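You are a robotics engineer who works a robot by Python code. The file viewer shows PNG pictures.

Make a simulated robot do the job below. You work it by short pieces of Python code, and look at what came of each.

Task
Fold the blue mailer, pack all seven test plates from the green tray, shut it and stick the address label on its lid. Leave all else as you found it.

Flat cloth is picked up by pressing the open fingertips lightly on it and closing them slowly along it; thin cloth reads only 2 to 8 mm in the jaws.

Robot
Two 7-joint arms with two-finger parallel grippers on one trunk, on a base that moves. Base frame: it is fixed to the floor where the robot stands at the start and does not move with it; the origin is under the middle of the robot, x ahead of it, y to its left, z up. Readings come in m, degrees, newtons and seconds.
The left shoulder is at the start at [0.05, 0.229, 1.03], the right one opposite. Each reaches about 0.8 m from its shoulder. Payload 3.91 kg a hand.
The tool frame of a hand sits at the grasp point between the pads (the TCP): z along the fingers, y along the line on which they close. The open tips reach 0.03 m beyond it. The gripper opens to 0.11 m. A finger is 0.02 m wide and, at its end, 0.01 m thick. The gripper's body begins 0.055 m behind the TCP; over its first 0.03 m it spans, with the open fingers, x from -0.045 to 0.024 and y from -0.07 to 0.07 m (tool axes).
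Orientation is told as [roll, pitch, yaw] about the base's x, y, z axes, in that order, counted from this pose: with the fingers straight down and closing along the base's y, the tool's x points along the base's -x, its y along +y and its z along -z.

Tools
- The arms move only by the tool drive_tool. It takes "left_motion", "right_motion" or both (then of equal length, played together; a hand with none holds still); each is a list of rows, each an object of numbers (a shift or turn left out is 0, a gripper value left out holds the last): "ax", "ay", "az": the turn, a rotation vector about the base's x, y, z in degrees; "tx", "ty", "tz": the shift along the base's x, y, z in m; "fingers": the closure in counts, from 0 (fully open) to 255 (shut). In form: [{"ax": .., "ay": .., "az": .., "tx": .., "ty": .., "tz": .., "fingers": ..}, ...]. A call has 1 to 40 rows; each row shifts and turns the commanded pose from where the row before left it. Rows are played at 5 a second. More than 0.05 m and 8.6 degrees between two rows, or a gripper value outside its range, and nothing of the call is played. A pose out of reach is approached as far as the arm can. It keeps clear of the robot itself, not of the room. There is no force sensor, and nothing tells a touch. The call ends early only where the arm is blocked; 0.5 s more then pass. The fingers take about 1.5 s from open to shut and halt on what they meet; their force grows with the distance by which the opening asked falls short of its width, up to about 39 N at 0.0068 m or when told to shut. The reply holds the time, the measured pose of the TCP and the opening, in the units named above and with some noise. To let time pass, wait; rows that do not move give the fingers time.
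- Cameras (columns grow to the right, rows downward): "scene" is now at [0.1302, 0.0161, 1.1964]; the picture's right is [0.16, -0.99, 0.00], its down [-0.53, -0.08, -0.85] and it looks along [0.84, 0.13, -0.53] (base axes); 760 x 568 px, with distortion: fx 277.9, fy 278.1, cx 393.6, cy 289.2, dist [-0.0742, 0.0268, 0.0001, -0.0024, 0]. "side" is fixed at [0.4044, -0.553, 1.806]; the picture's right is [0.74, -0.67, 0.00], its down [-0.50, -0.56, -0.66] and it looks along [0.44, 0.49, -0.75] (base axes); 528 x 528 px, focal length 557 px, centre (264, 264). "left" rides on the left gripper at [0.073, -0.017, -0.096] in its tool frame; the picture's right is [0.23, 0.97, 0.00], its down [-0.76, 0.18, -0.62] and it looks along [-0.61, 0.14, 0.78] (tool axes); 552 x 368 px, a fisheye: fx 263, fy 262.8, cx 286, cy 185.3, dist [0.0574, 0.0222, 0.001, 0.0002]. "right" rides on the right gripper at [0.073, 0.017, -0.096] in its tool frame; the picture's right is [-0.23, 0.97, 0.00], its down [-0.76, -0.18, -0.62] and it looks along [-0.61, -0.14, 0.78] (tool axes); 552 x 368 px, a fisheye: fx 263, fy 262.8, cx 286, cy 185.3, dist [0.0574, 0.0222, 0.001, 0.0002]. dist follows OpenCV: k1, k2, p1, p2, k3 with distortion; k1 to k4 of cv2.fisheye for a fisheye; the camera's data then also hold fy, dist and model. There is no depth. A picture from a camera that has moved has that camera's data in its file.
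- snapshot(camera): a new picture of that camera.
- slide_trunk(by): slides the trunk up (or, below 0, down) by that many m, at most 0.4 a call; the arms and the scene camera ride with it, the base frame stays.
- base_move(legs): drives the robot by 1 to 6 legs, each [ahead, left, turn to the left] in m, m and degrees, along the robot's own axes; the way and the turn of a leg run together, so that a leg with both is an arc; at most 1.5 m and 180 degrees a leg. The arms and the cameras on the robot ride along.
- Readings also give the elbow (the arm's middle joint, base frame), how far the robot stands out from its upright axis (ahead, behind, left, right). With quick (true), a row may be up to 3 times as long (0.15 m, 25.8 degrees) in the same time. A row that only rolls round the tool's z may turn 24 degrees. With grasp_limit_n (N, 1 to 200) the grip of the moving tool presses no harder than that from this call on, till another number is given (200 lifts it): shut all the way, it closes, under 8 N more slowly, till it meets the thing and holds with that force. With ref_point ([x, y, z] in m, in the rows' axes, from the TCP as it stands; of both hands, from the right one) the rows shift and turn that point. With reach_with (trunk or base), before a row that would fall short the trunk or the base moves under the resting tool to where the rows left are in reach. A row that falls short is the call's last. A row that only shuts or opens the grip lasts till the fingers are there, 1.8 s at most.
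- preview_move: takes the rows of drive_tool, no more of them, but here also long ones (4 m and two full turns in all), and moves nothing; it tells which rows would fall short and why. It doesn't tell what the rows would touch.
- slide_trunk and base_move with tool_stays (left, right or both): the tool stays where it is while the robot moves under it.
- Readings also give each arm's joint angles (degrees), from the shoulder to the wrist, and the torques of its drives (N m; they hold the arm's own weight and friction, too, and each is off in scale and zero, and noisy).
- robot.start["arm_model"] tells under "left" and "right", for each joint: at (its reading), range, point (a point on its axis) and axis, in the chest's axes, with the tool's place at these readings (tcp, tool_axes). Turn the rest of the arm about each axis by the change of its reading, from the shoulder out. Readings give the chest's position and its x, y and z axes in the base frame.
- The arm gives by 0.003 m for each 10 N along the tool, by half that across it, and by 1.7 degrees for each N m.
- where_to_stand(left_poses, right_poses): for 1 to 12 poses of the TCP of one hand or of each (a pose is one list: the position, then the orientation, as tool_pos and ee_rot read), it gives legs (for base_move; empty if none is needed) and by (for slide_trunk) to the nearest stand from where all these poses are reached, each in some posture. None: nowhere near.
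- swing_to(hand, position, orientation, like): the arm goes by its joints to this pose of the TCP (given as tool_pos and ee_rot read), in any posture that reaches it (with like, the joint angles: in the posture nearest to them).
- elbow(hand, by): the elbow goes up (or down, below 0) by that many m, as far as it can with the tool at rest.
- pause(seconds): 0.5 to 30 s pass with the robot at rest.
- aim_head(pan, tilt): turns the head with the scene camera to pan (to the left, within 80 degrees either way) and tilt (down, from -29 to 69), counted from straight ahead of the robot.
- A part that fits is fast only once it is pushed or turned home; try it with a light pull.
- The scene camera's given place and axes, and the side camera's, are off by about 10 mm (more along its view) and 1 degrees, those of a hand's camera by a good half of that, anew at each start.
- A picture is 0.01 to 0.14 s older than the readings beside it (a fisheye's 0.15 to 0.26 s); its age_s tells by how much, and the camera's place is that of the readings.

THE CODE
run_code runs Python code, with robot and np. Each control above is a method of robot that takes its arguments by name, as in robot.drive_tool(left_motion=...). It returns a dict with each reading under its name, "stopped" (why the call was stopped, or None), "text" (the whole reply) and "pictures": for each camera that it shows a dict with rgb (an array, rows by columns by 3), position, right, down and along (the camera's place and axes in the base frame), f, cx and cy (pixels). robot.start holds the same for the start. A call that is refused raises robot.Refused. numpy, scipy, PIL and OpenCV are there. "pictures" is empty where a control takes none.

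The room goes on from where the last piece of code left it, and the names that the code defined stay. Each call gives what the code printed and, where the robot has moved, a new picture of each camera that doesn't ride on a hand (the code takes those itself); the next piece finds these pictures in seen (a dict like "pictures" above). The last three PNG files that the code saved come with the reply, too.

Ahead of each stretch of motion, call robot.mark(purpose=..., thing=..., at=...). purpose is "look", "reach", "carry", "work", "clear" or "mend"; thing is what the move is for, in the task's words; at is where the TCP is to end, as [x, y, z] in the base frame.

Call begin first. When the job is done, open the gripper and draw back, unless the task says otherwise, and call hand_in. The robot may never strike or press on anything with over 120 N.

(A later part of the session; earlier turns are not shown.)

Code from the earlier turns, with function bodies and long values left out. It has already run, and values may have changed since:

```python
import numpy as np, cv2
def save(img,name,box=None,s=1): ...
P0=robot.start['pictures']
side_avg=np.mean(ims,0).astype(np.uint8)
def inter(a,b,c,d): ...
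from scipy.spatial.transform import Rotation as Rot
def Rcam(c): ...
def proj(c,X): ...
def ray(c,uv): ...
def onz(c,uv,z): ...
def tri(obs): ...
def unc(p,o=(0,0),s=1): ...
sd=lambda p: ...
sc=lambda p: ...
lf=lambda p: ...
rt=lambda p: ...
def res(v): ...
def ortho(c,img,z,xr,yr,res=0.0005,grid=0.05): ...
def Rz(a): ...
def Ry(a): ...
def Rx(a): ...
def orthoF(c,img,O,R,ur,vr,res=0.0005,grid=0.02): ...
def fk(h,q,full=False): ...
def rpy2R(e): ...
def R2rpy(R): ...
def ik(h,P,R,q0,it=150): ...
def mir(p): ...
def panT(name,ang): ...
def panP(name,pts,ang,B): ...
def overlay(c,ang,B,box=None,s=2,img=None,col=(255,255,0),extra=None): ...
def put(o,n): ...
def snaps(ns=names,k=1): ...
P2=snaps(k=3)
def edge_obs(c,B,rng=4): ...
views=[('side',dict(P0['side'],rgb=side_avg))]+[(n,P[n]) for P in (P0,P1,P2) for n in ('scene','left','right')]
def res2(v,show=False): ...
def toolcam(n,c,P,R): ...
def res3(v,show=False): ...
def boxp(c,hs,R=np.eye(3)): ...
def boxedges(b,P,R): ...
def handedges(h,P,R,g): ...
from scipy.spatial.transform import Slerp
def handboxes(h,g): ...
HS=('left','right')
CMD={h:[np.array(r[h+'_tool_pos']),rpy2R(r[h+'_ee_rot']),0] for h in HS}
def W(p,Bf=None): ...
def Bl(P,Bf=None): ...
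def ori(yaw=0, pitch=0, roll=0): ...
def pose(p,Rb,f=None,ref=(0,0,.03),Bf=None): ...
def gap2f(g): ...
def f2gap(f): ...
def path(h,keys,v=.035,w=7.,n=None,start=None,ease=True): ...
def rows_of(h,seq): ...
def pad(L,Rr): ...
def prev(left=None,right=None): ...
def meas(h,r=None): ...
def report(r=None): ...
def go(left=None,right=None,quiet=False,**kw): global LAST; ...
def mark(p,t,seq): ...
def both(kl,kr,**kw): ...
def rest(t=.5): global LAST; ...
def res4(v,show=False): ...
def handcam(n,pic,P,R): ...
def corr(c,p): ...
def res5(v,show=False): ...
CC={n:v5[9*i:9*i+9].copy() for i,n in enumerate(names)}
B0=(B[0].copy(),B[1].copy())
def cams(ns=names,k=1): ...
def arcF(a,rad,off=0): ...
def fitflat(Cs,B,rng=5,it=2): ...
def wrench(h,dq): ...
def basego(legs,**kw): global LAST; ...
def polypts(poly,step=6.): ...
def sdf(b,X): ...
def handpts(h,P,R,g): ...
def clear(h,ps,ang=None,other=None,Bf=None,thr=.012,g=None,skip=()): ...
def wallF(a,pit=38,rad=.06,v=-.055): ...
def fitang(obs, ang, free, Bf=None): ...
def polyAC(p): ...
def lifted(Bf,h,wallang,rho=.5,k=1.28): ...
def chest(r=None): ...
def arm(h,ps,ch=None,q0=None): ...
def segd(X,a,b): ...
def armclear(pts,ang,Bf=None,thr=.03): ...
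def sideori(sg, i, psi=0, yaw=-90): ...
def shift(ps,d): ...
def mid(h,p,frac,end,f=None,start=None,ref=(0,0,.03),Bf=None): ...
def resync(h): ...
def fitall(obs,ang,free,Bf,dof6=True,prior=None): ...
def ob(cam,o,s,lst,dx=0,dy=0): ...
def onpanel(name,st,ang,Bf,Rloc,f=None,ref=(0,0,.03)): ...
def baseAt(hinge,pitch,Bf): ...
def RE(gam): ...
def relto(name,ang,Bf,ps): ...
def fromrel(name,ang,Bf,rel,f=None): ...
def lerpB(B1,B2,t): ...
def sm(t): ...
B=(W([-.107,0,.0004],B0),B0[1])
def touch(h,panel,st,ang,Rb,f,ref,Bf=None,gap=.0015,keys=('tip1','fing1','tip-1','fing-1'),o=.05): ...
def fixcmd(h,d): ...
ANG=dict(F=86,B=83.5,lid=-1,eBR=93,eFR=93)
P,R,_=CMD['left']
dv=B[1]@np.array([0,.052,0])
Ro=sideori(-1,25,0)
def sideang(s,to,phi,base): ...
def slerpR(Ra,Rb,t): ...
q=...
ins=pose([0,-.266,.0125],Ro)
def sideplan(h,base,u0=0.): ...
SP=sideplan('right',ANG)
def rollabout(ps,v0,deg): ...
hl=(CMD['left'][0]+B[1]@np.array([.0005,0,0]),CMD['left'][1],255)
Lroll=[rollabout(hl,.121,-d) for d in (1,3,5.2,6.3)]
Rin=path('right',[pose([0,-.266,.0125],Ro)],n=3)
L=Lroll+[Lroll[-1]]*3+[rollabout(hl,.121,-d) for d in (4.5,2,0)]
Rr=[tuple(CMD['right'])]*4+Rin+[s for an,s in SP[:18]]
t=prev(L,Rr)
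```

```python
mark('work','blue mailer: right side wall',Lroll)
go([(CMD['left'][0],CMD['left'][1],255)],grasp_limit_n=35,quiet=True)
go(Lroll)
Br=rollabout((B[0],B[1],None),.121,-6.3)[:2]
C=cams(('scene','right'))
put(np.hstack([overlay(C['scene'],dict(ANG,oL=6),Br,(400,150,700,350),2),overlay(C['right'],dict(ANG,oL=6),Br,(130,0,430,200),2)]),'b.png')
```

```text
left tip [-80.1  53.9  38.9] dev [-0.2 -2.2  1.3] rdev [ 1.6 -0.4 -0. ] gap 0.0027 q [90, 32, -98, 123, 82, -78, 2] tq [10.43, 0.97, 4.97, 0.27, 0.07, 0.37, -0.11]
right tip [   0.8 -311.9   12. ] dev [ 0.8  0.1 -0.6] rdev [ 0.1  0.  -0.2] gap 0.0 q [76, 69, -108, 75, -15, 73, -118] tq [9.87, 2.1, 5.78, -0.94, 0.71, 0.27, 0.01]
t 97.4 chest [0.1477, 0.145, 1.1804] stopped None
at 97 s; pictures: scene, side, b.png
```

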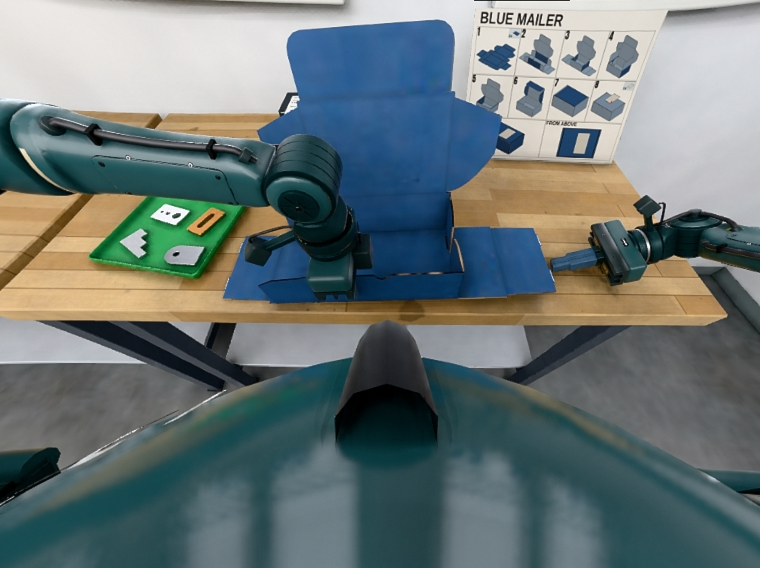

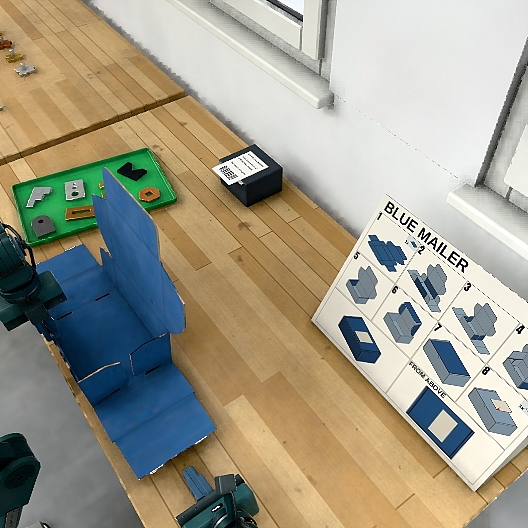

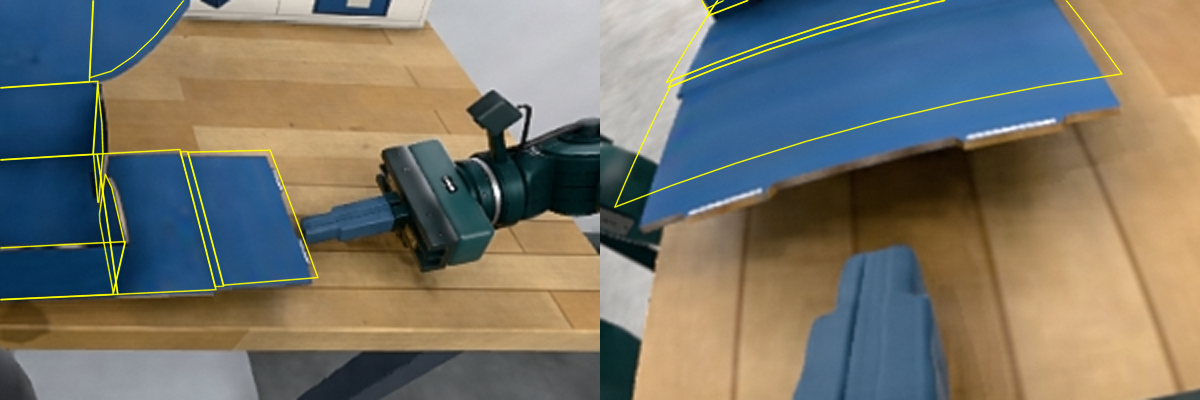

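```python
L=[Lroll[-1]]*3+[rollabout(hl,.121,-d) for d in (4.5,2,0)]
Rr=Rin+[s for an,s in SP[:10]]
mark('work','blue mailer: right side wall',Rr)
go(L,Rr)
C=cams(('scene','right','side')); an=SP[9][0]
put(np.hstack([overlay(C['scene'],an,B,(330,110,600,340),2),overlay(C['right'],an,B,(100,0,460,230),2),overlay(C['side'],an,B,(20,250,240,480),2)]),'b.png')
```

```text
left tip [-79.8  51.2  30.2] dev [ 0.2 -0.1 -0. ] rdev [-0.3 -0.3 -0.3] gap 0.0027 q [90, 27, -99, 120, 82, -81, 3] tq [11.67, -0.7, 5.7, -0.21, -0.09, -0.13, -0.07]
right tip [  -3.7 -129.9  139.8] dev [1.3 0.5 0.1] rdev [-0.1  0.2  0.1] gap 0.0131 q [104, 53, -103, 103, -51, 68, -109] tq [12.29, -1.42, 6.5, -2.31, 0.44, -0.45, -0.07]
t 100.6 chest [0.1482, 0.1444, 1.1776] stopped None
at 101 s; pictures: scene, side, b.png
```

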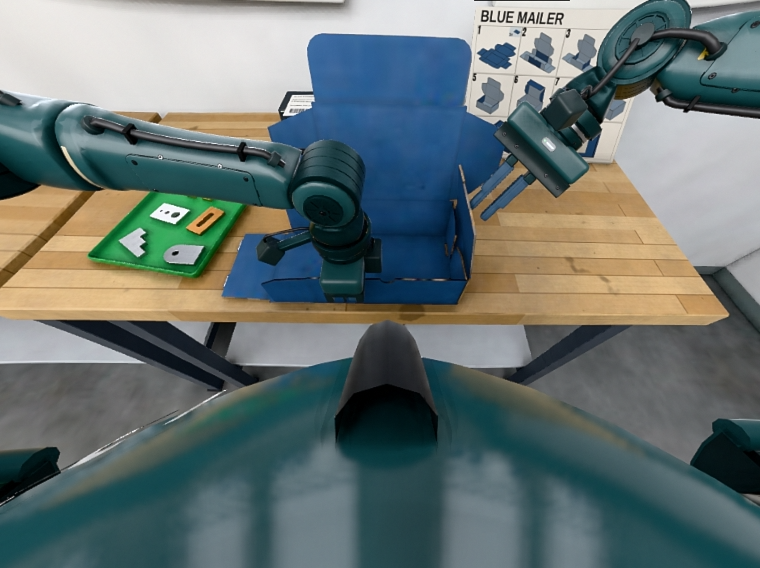

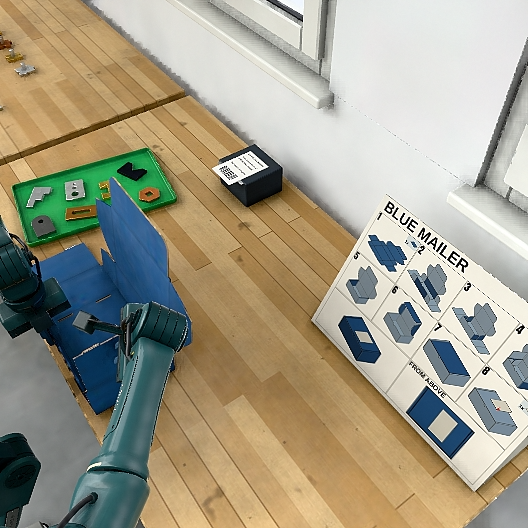

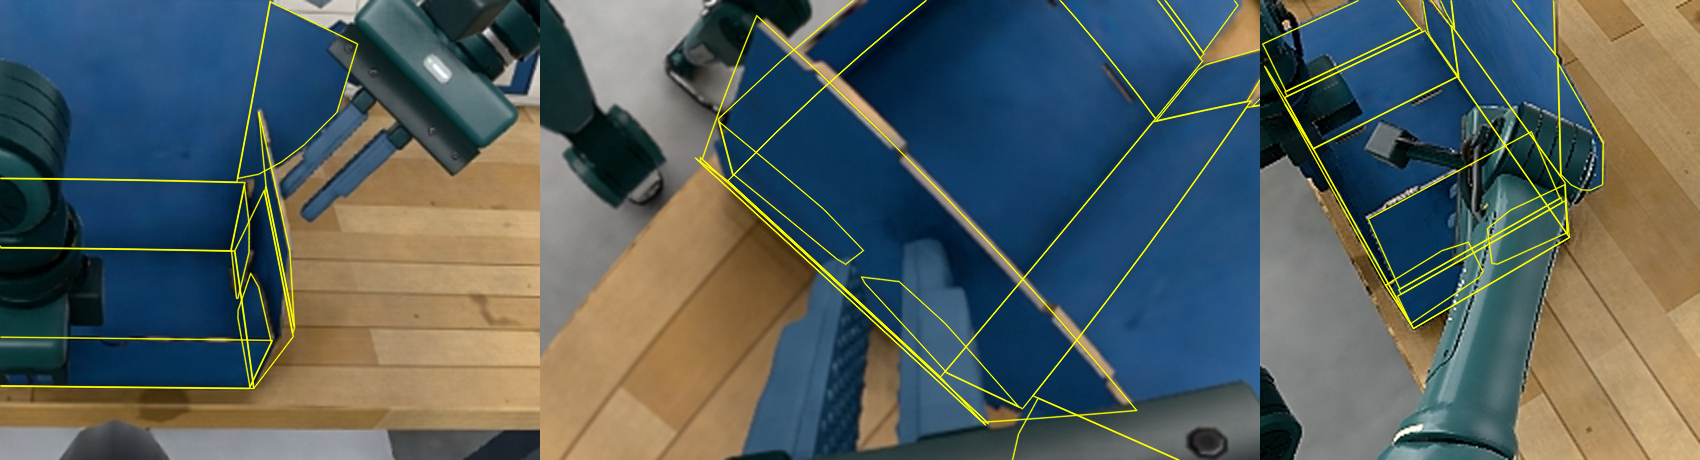

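```python
Rr=[s for an,s in SP[10:21]]
mark('work','blue mailer: right side wall',Rr)
go(right=Rr)
C=cams(('scene','right','side')); an=SP[20][0]
put(np.hstack([overlay(C['scene'],an,B,(330,150,530,330),3),overlay(C['right'],an,B,(100,0,460,270),2)]),'b.png')
```

```text
left tip [-79.7  51.3  30. ] dev [ 0.3 -0.  -0.2] rdev [-0.2 -0.3 -0.1] gap 0.0027 q [90, 27, -99, 120, 82, -81, 4] tq [12.33, -0.71, 5.64, -0.03, 0.17, -0.29, -0.08]
right tip [  0.4 -96.8  52.8] dev [ 0.4 -1.7 -0.5] rdev [ 0.2 -0.1  0.2] gap 0.058 q [103, 36, -111, 108, -79, 65, -113] tq [12.51, -0.42, 5.23, -1.15, -0.15, 0.23, 0.04]
t 103.3 chest [0.1487, 0.1443, 1.1771] stopped None
at 103 s; pictures: scene, side, b.png
```

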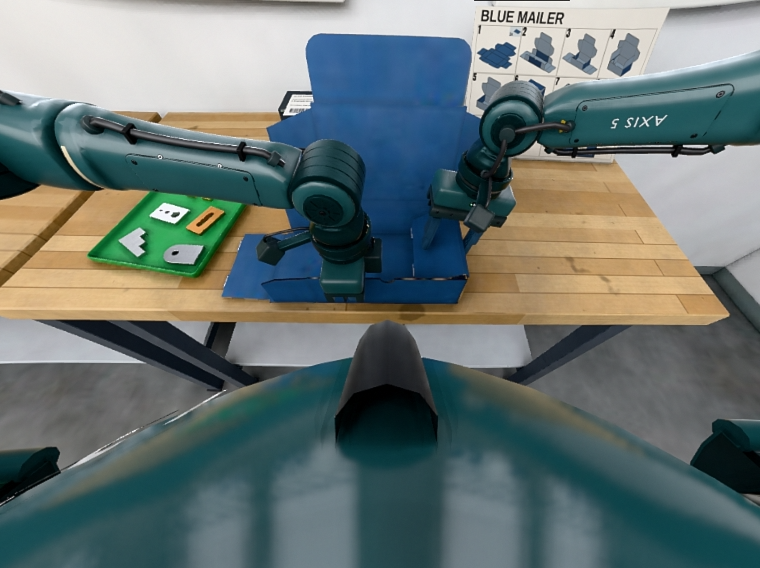

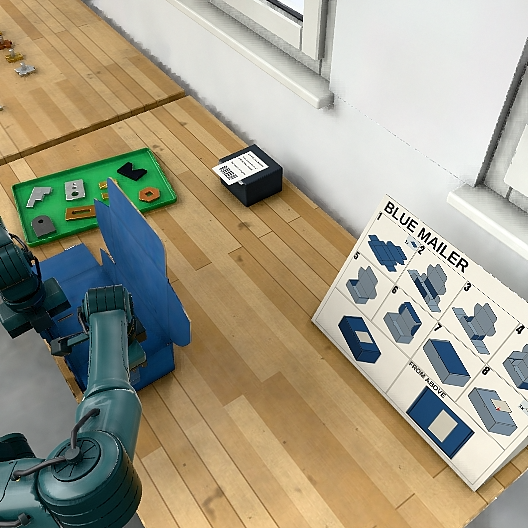

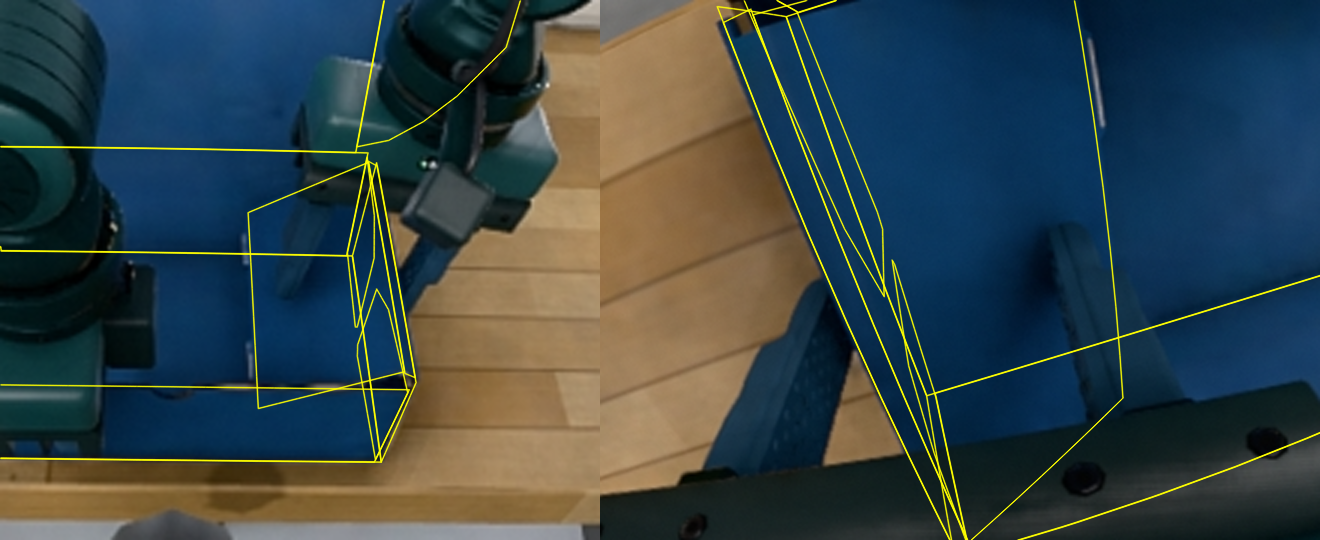

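```python
Rr=[s for an,s in SP[21:]]
mark('work','blue mailer: right side wall',Rr)
go(right=Rr+[Rr[-1]])
C=cams(('scene','right','left')); an=SP[-1][0]
put(np.hstack([overlay(C['scene'],None,B,(330,150,530,330),3),overlay(C['right'],None,B,(100,0,460,270),2),overlay(C['left'],None,B,(220,0,500,270),2)]),'b.png')
```

```text
left tip [-80.2  51.7  29.9] dev [-0.2  0.4 -0.3] rdev [-0.3 -0.3  0.1] gap 0.0027 q [90, 27, -100, 120, 82, -81, 4] tq [12.59, -0.2, 5.99, 0.53, 0.05, -0.08, -0.23]
right tip [   1.5 -114.3   31.5] dev [1.4 2.  5.3] rdev [ 0.7 -0.3  0.3] gap 0.0145 q [104, 32, -116, 106, -83, 69, -109] tq [9.12, 0.15, 1.81, -0.62, -0.05, 0.55, 0.06]
t 105.0 chest [0.1486, 0.1458, 1.1797] stopped None
at 105 s; pictures: scene, side, b.png
```

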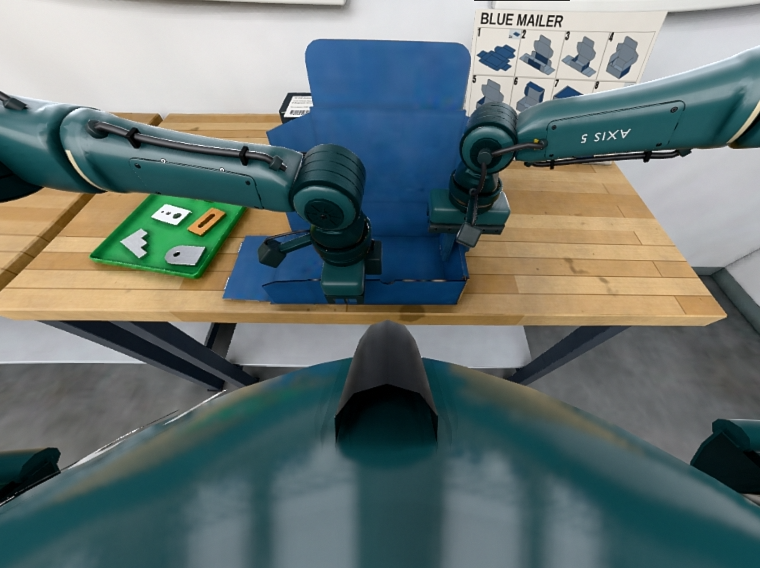

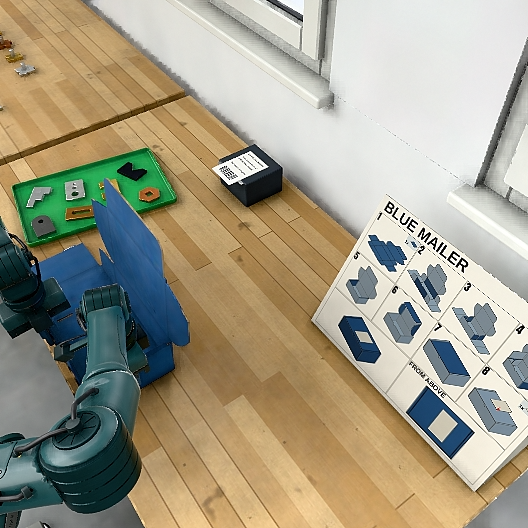

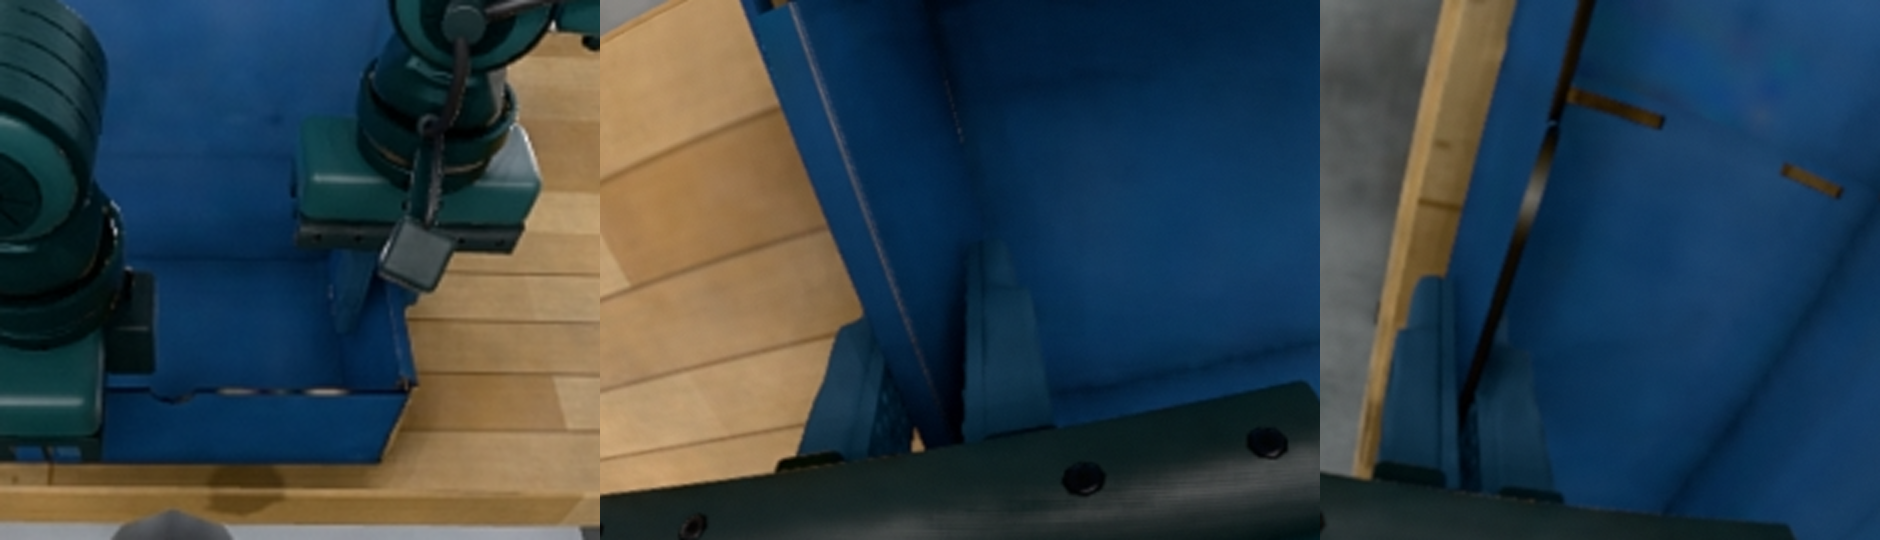

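```python
P,R,_=CMD['right']; s=(P+[0,0,.0045],R,255)
mark('work','blue mailer: right side wall',[s])
go(right=[(s[0],R,CMD['right'][2]),s,s,s,s])
C=cams(('scene','right'),2)
g_=lambda im:(255*(im/255.)**.6).astype(np.uint8)
put(g_(np.hstack([overlay(C['scene'],None,B,(400,210,500,310),5),overlay(C['right'],None,B,(150,0,400,250),2)])),'b.png')
```

```text
left tip [-79.9  51.6  30.3] dev [0.  0.2 0.1] rdev [-0.1 -0.3  0. ] gap 0.0027 q [90, 27, -100, 120, 82, -81, 4] tq [11.63, -0.14, 5.99, 0.24, -0.13, 0.16, -0.16]
right tip [   1.3 -118.6   31.5] dev [ 1.2 -1.9  0.8] rdev [ 0.  -0.2  0. ] gap 0.0083 q [104, 32, -116, 106, -84, 69, -109] tq [11.28, -1.01, 4.77, -1.0, 0.36, -0.12, 0.1]
t 106.0 chest [0.1489, 0.1454, 1.1796] stopped None
at 106 s; pictures: scene, side, b.png
```

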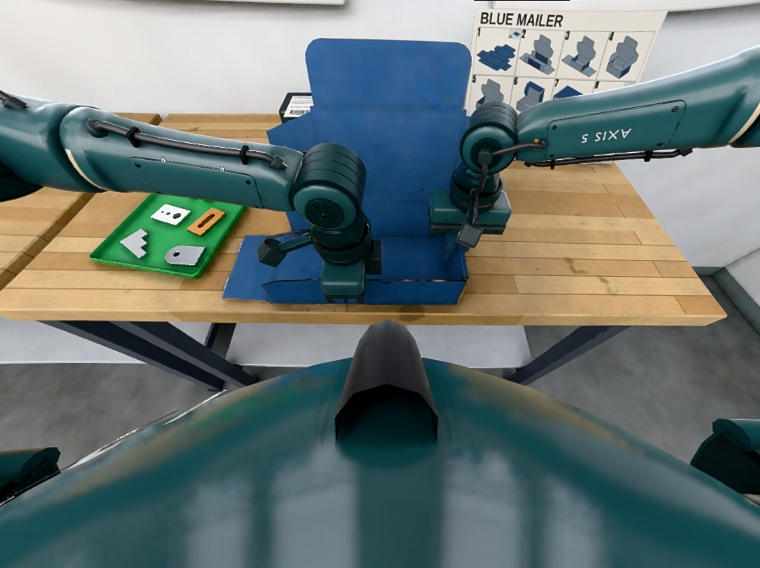

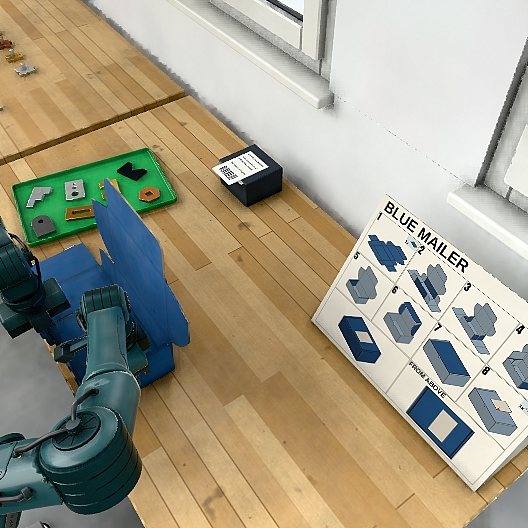

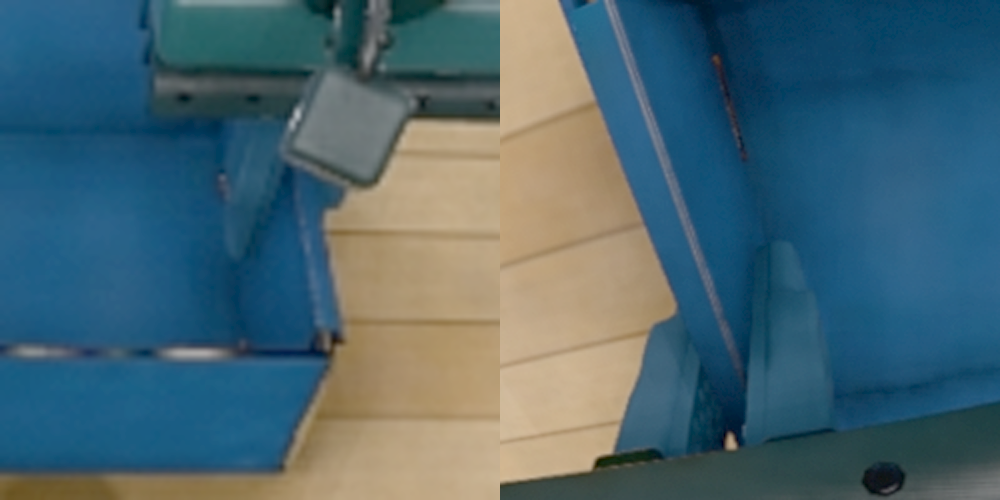

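```python
c2s=corr(P2['scene'],CC['scene']); c2l=corr(views[8][1],CC['left']); c0=corr(dict(P0['side'],rgb=side_avg),CC['side'])
TR=[]
for ps,pl_,pc in (((139,565),(1188,287),(36,165)),((372,603),(947,125),(88,342)),((538,348),(708,527),(530,205)),((369,329),(927,592),(446,54))):
    X,e=tri([(c2s,unc(ps,(0,0),2)),(c2l,unc(pl_,(0,0),2.5)),(c0,unc(pc,(0,130),3))]); TR.append(X); print(Bl(X).round(3),np.abs(e).max())
TR=np.array(TR)
cl=C.get('left') or cams(('left',))['left']
print('toe',Bl(onz(cl,unc((1150-1080,112),(160,0),2),.03),B0))
def traygap(h,ps):
    pts=np.vstack(list(handpts(h,ps[0],ps[1],f2gap(ps[2] if ps[2] is not None else CMD[h][2])).values()))
    c=TR[:,:2].astype(np.float32).reshape(-1,1,2); d=np.array([-cv2.pointPolygonTest(c*1000,(float(x*1000),float(y*1000)),True)/1000 for x,y in pts[:,:2]])
    return round(np.min(np.hypot(np.maximum(d,0),np.maximum(pts[:,2]-TR[:,2].max(),0)))*1000)
for i in (14,25,35,42):
    for p in ([.10,.175,.044],[-.10,.2,.044],[0,.31,.0125]):
        s=pose(p,sideori(1,i,0),255); q,e,pts=arm('left',s); print(i,p,q.round(),round(e,1),'tray',traygap('left',s),Bl(pts[3]).round(2))
```

```text
[0.007 0.57  0.012] 0.4
[-0.03   0.347  0.011] 1.7
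[0.317 0.287 0.009] 2.7
[0.358 0.512 0.007] 2.1
toe [-0.435  -0.1181 -0.8515]
14 [0.1, 0.175, 0.044] [  80.   44. -114.   60.    4.   71. -118.] 0.0 tray 20 [-0.16  0.43  0.25]
14 [-0.1, 0.2, 0.044] [  77.   79. -114.  107.   -9.   55. -123.] 0.0 tray 25 [-0.32  0.53  0.27]
14 [0, 0.31, 0.0125] [  75.   63. -115.   64.   -0.   83. -128.] 0.0 tray 0 [-0.24  0.5   0.25]
25 [0.1, 0.175, 0.044] [  89.   45. -122.   67.   -2.   63. -112.] 0.0 tray 43 [-0.16  0.44  0.28]
25 [-0.1, 0.2, 0.044] [  86.   82. -118.  113.  -24.   49. -107.] 0.0 tray 48 [-0.33  0.53  0.28]
25 [0, 0.31, 0.0125] [  85.   66. -122.   73.   -9.   73. -122.] 0.0 tray 0 [-0.25  0.51  0.28]
35 [0.1, 0.175, 0.044] [  98.   43. -130.   72.   -6.   57. -106.] 0.0 tray 61 [-0.15  0.43  0.32]
35 [-0.1, 0.2, 0.044] [  94.   82. -120.  118.  -40.   47.  -90.] 0.0 tray 67 [-0.33  0.53  0.29]
35 [0, 0.31, 0.0125] [  97.   67. -131.   80.  -17.   65. -115.] 0.0 tray 8 [-0.25  0.51  0.3 ]
42 [0.1, 0.175, 0.044] [ 104.   41. -136.   75.   -9.   53. -102.] 0.0 tray 72 [-0.15  0.42  0.34]
42 [-0.1, 0.2, 0.044] [ 112.   71. -147.  137.   47.  -15. -172.] 98.1 tray 78 [-0.28  0.52  0.32]
42 [0, 0.31, 0.0125] [ 106.   66. -140.   85.  -22.   60. -110.] 0.0 tray 10 [-0.25  0.51  0.32]
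at 106 s; pictures: none, as the robot has not moved
```

```python
ANG=dict(F=87,B=85,lid=-1,eBR=90,eFR=90,oR=90,sR=90,iR=90,eFL=0,eBL=0)
Rl=ori(0,0,-45)
bet=(4,14,26,40,55,70,85,100,114,126,134,138)
EFL=[touch('left','eFL',(-116,176),dict(ANG,eFL=b),Rl,255,(0,0,.03)) for b in bet]
A2=dict(ANG,eFL=92)
EBL=[touch('left','eBL',(116,176),dict(A2,eBL=b),Rl,255,(0,0,.03)) for b in bet]
e0=pose([-.108,.178,.037],Rl,255)
L0=[(CMD['left'][0],CMD['left'][1],gap2f(.02))]
L0+=path('left',[pose([-.085,.058,.102],ori(-90),gap2f(.022)),mid('left',[-.112,.125,.112],.55,e0,255),mid('left',[-.114,.17,.075],.9,e0),e0],start=L0[0])
outF=[pose([-.03,.09,.04],Rl),pose([-.024,.115,.04],Rl),pose([-.015,.15,.04],Rl)]
toB=path('left',[pose([.03,.208,.04],Rl),pose([.095,.21,.038],Rl),pose([.108,.186,.037],Rl)],start=(outF[-1][0],outF[-1][1],255),v=.03,ease=False)
outB=[pose([.03,.09,.04],Rl),pose([.024,.115,.04],Rl),pose([.015,.15,.04],Rl),pose([.008,.185,.04],Rl)]
def chk(h,seq,angs,skip=(),thr=.008,Bf=None,other=None):
    q=None
    for i,s in enumerate(seq):
        an=angs[i] if isinstance(angs,list) else angs
        c=[c for c in clear(h,s,an,other or CMD[HS[1-HS.index(h)]],thr=thr,Bf=Bf) if not(c[1] in skip and c[0][:3] in('tip','fin'))]
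        q,e,pts=arm(h,s,None,q); c+=armclear(pts,an,Bf,thr=.005)
        if c: print(i,c)
chk('left',L0,ANG); print('-'); chk('left',EFL,[dict(ANG,eFL=b) for b in bet],('eFL',)); print('-'); chk('left',toB,A2); print('-'); chk('left',EBL,[dict(A2,eBL=b) for b in bet],('eBL',))
t=prev(L0+EFL+outF); t=prev(L0[::4]+toB+EBL+outB)
```

```text
-
-
-
4 [('rail', 'wL', 7)]
36 rows: every row is in reach
28 rows: every row is in reach
at 106 s; pictures: scene, side
```

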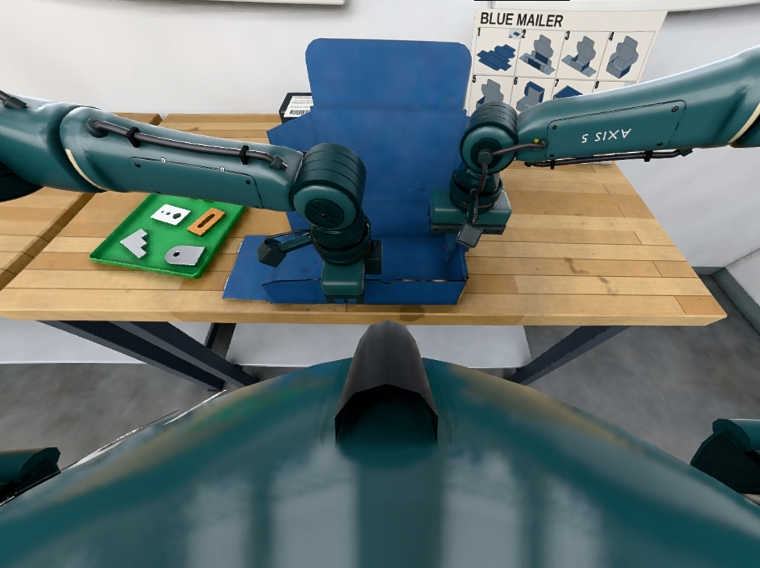

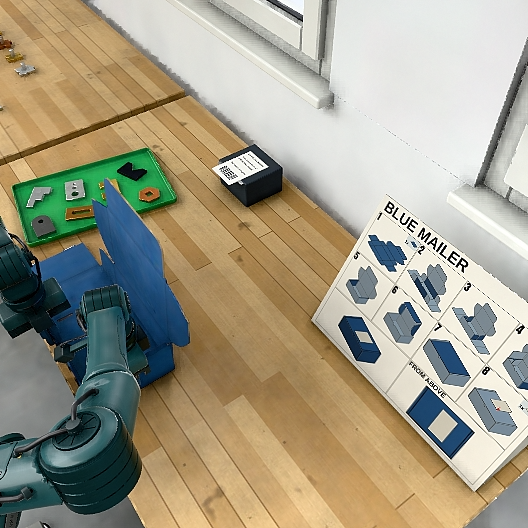

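```python
s=(CMD['right'][0]+B[1]@np.array([0,-.0012,0]),CMD['right'][1],255)
mark('reach','blue mailer: front left ear',L0)
go(L0,[s],quiet=True)
mark('work','blue mailer: front left ear',EFL)
go(EFL+outF)
C=cams(k=1)
put(np.hstack([overlay(C['scene'],A2,B,(200,150,500,330),3),overlay(C['left'],A2,B,(100,0,460,270),2)]),'b.png')
```

```text
left tip [-15.  148.7  41.2] dev [-0.  -1.3  1.2] rdev [-0.1 -0.1 -0.1] gap 0.0 q [75, 64, -91, 108, 119, -51, 27] tq [10.09, 1.89, 6.1, 1.22, 0.5, 0.31, -0.04]
right tip [   0.6 -119.3   31.2] dev [ 0.5 -1.3  0.5] rdev [-0.1 -0.1  0. ] gap 0.0082 q [104, 32, -116, 106, -83, 69, -109] tq [12.8, -0.68, 5.49, -1.77, -0.2, -0.28, 0.07]
t 114.1 chest [0.1485, 0.144, 1.1789] stopped None
at 114 s; pictures: scene, side, b.png
```

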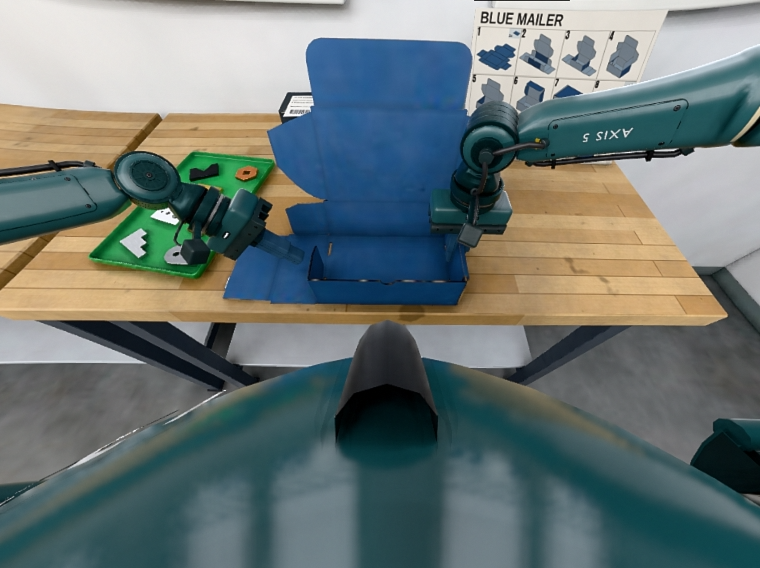

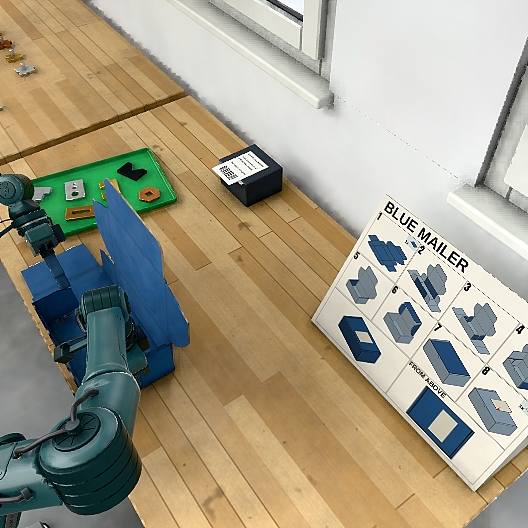

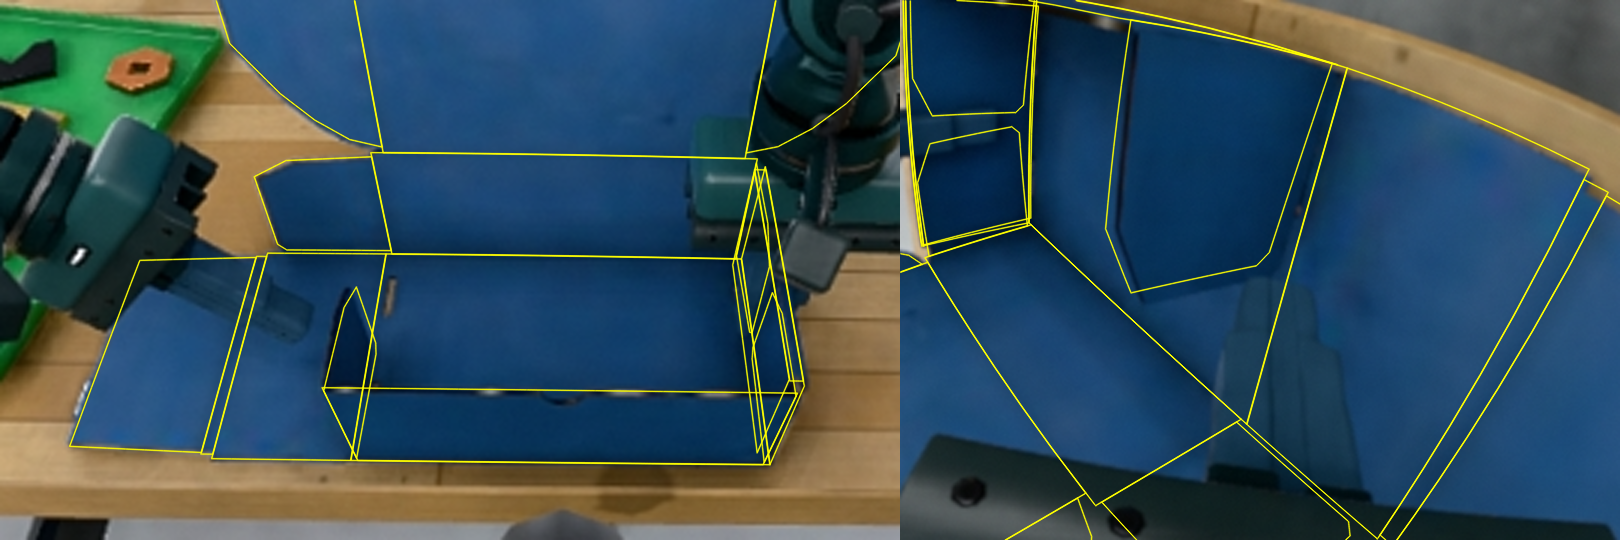

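```python
A2=dict(ANG,eFL=89)
bet=(4,14,26,40,55,70,85,100,114,126,136,141)
EBL=[touch('left','eBL',(116,176),dict(A2,eBL=b),Rl,255,(0,0,.03)) for b in bet]
mark('work','blue mailer: back left ear',EBL)
go(toB+EBL,quiet=True)
endL=pose([-.002,.311,.0105],Rl)
s=outB+path('left',[pose([0,.285,.032],Rl),endL],start=(outB[-1][0],outB[-1][1],255),v=.032,ease=False)
print([traygap('left',x) for x in s])
mark('reach','blue mailer: left side wall',s)
go(s)
C=cams(k=1); ANG=dict(A2,eBL=92)
put(np.hstack([overlay(C['scene'],ANG,B,(170,150,470,330),3),overlay(C['left'],ANG,B,(30,0,390,270),2)]),'b.png')
```

```text
[130, 113, 89, 66, 49, 45, 42, 33, 9]
left tip [ -1.6 311.2   9.6] dev [ 0.4  0.2 -0.9] rdev [ 0.  -0.1  0. ] gap 0.0 q [71, 74, -89, 88, 133, -67, -3] tq [10.2, 2.8, 6.1, 0.55, 0.66, -0.05, -0.01]
right tip [   0.8 -119.1   31.2] dev [ 0.7 -1.2  0.5] rdev [-0.1 -0.2  0. ] gap 0.0082 q [104, 32, -116, 106, -83, 70, -109] tq [12.88, -0.17, 5.24, -1.7, -0.32, -0.18, 0.07]
t 120.3 chest [0.1487, 0.1453, 1.1775] stopped None
at 120 s; pictures: scene, side, b.png
```

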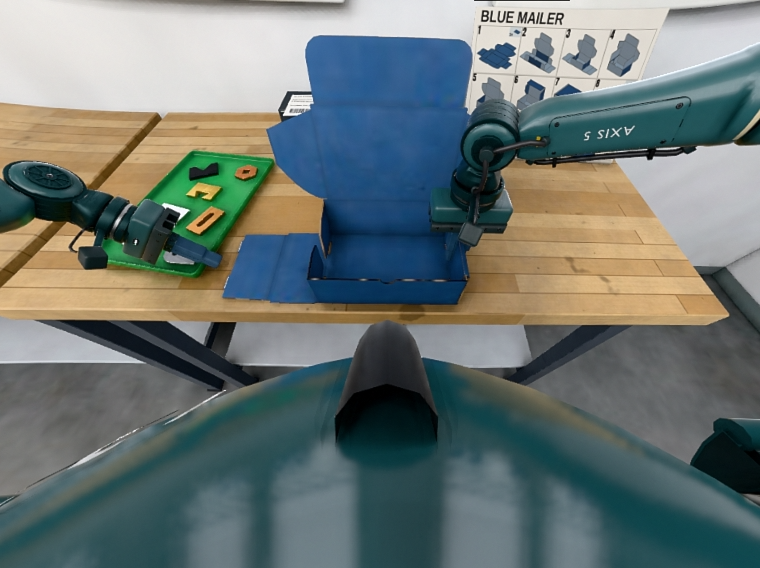

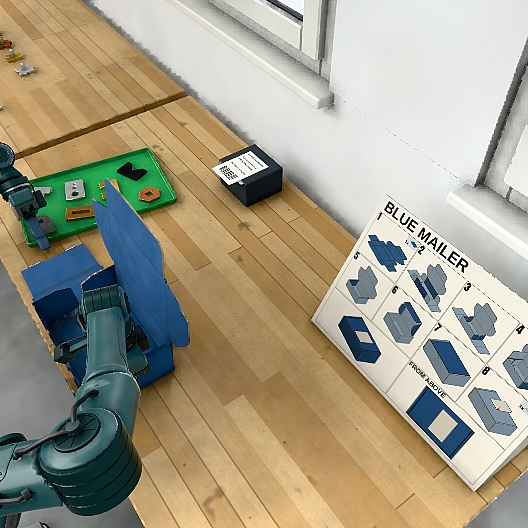

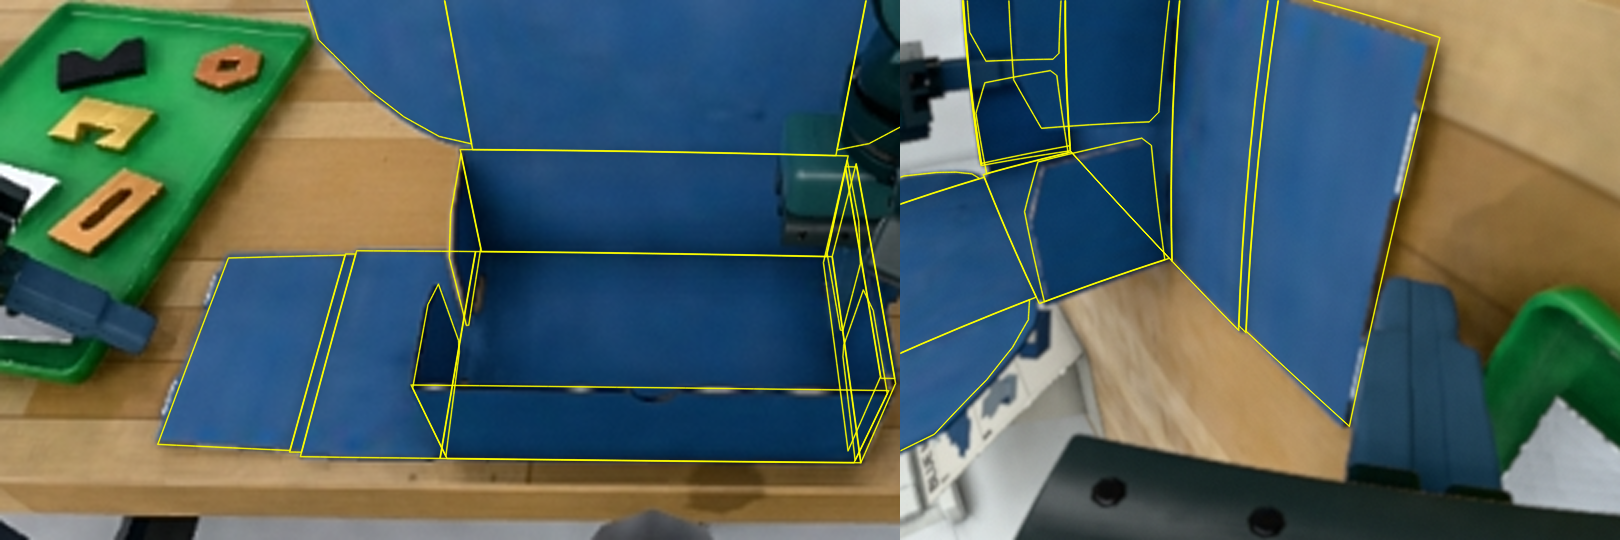

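```python
def sideplan(h,base,Ra,u0=0.):
    s='R' if h=='right' else 'L'; sg=-1 if s=='R' else 1; k=-sg
    Rb=ori(0,0,-sg*18); out=[]
    st1=[(12,6),(18,10),(25,12),(33,14),(41,16),(49,18),(57,20),(65,22),(73,24),(81,26),(88,29),(90,36),(90,45),(90,54),(90,63)]
    for j,(to,phi) in enumerate(st1):
        an=sideang(s,to,phi,base); Rq=slerpR(Ra,Rb,j/(len(st1)-1)); g=max(0,j-8)*.0125
        p=touch(h,'i'+s,(u0*1000,sg*266),an,Rq,gap2f(g),(0,k*(g/2+.005*min(1,g/.02)),.03),keys=('tip%d'%k,'fing%d'%k) if g>0 else ('tip1','fing1','tip-1','fing-1'))
        out.append((an,p))
    for phi,lam,mg in ((72,18,.012),(81,18,.008),(90,17,.005),(100,15,.002),(110,13,.001),(120,10,.001),(130,7,.001),(140,4,.001),(150,2,.001),(160,0,.001),(170,0,0),(178,0,0)):
        an=sideang(s,90,phi,base); Rq=ori(0,0,-sg*lam)
        e=Bl(panP('i'+s,[(u0*1000,sg*264,-1.5)],an,B)[0]); e[2]=max(e[2],.0305)
        g=(.1228+mg-sg*e[1])/np.cos(np.radians(lam))
        out.append((an,pose(e,Rq,gap2f(g),(0,k*g/2,.03))))
    return out
SP=sideplan('left',ANG,Rl)
chk('left',[s for a_,s in SP[:20]],[a_ for a_,s in SP[:20]],('iL',),thr=.006)
hr=tuple(CMD['right']); Rroll=[rollabout(hr,-.1225,d) for d in (1,3.2,5.6,7)]
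Lin=path('left',[pose([0,.267,.0105],Rl)],n=3)
t=prev(Lin+[s for a_,s in SP],Rroll+[hr])
if 'every row' in t:
    mark('work','blue mailer: left side wall',Rroll)
    go(right=Rroll)
    Br=rollabout((B[0],B[1],None),-.1225,6)[:2]
    C=cams(('scene','left'))
    put(np.hstack([overlay(C['scene'],ANG,Br,(170,150,470,330),3),overlay(C['left'],ANG,Br,(30,0,390,270),2)]),'b.png')
```

```text
0 [('tip1', 'table', 2)]
18 [('tip1', 'oL', 4)]
19 [('tip1', 'eFL', 6), ('tip1', 'oL', 3)]
30 rows: every row is in reach
left tip [ -2.1 311.3  10.4] dev [-0.1  0.2 -0. ] rdev [ 0.2 -0.2 -0. ] gap 0.0 q [71, 74, -89, 88, 133, -67, -3] tq [9.75, 3.76, 6.18, 0.31, 0.74, -0.12, -0.04]
right tip [   1.  -123.9   31.4] dev [ 0.9 -1.9  0.4] rdev [-0.2 -0.1  0.1] gap 0.0082 q [103, 38, -114, 108, -83, 65, -113] tq [11.9, -0.1, 5.94, -1.92, 0.1, -0.11, 0.0]
t 121.3 chest [0.1487, 0.1453, 1.1775] stopped None
at 121 s; pictures: scene, side, b.png
```

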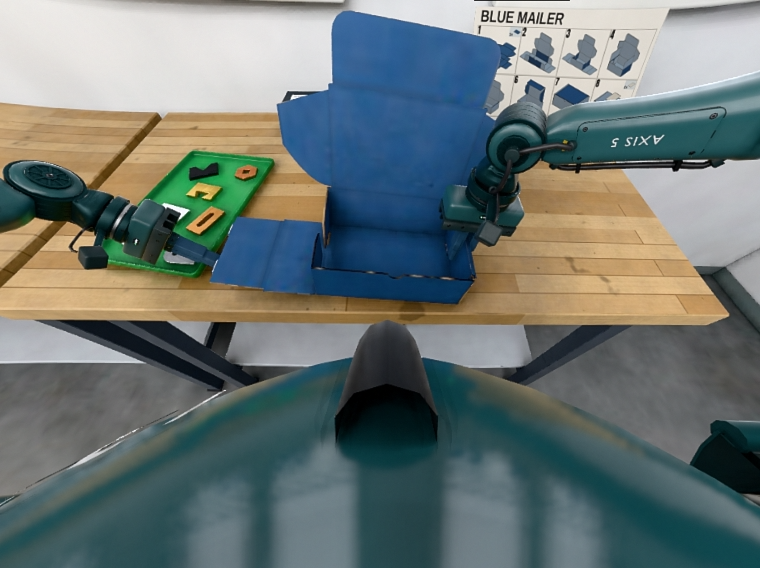

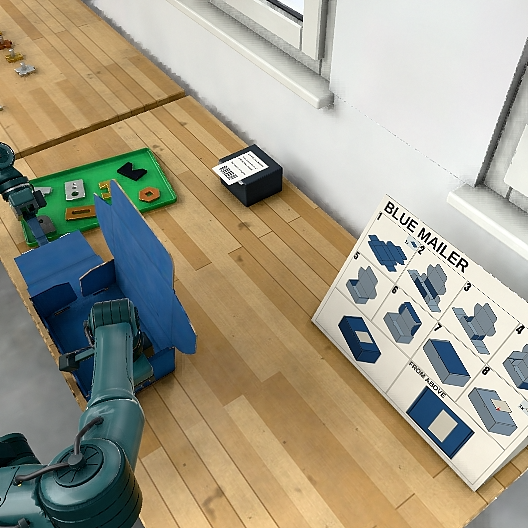

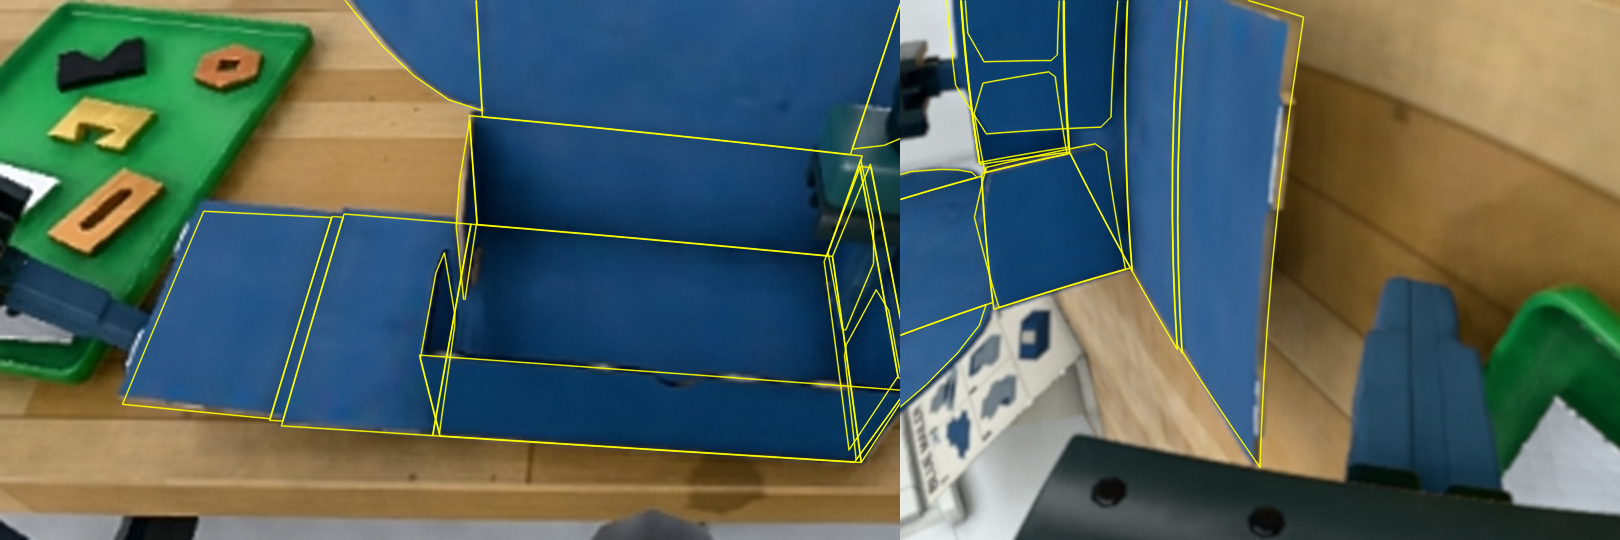

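```python
Rr=[Rroll[-1]]*3+[rollabout(hr,-.1225,d) for d in (5,2,0)]
L=Lin+[s for an,s in SP[:11]]
mark('work','blue mailer: left side wall',L)
go(L,Rr)
C=cams(('scene','left','side')); an=SP[10][0]
put(np.hstack([overlay(C['scene'],an,B,(200,110,470,340),2),overlay(C['left'],an,B,(100,0,460,230),2),overlay(C['side'],an,B,(0,200,220,430),2)]),'b.png')
```

```text
left tip [  0.2 116.3 132.3] dev [ 0.1  1.3 -0.1] rdev [-0.1 -0.2 -0.1] gap 0.0246 q [96, 51, -90, 110, 109, -71, 56] tq [11.37, -0.75, 6.29, -0.35, 0.5, 0.42, -0.08]
right tip [   0.2 -118.2   30. ] dev [ 0.  -0.4 -0.7] rdev [ 0.1 -0.3  0.2] gap 0.0082 q [105, 32, -116, 106, -82, 69, -109] tq [13.07, -0.56, 5.47, -1.44, 0.14, -0.2, -0.02]
t 124.6 chest [0.1481, 0.1441, 1.173] stopped None
at 125 s; pictures: scene, side, b.png
```

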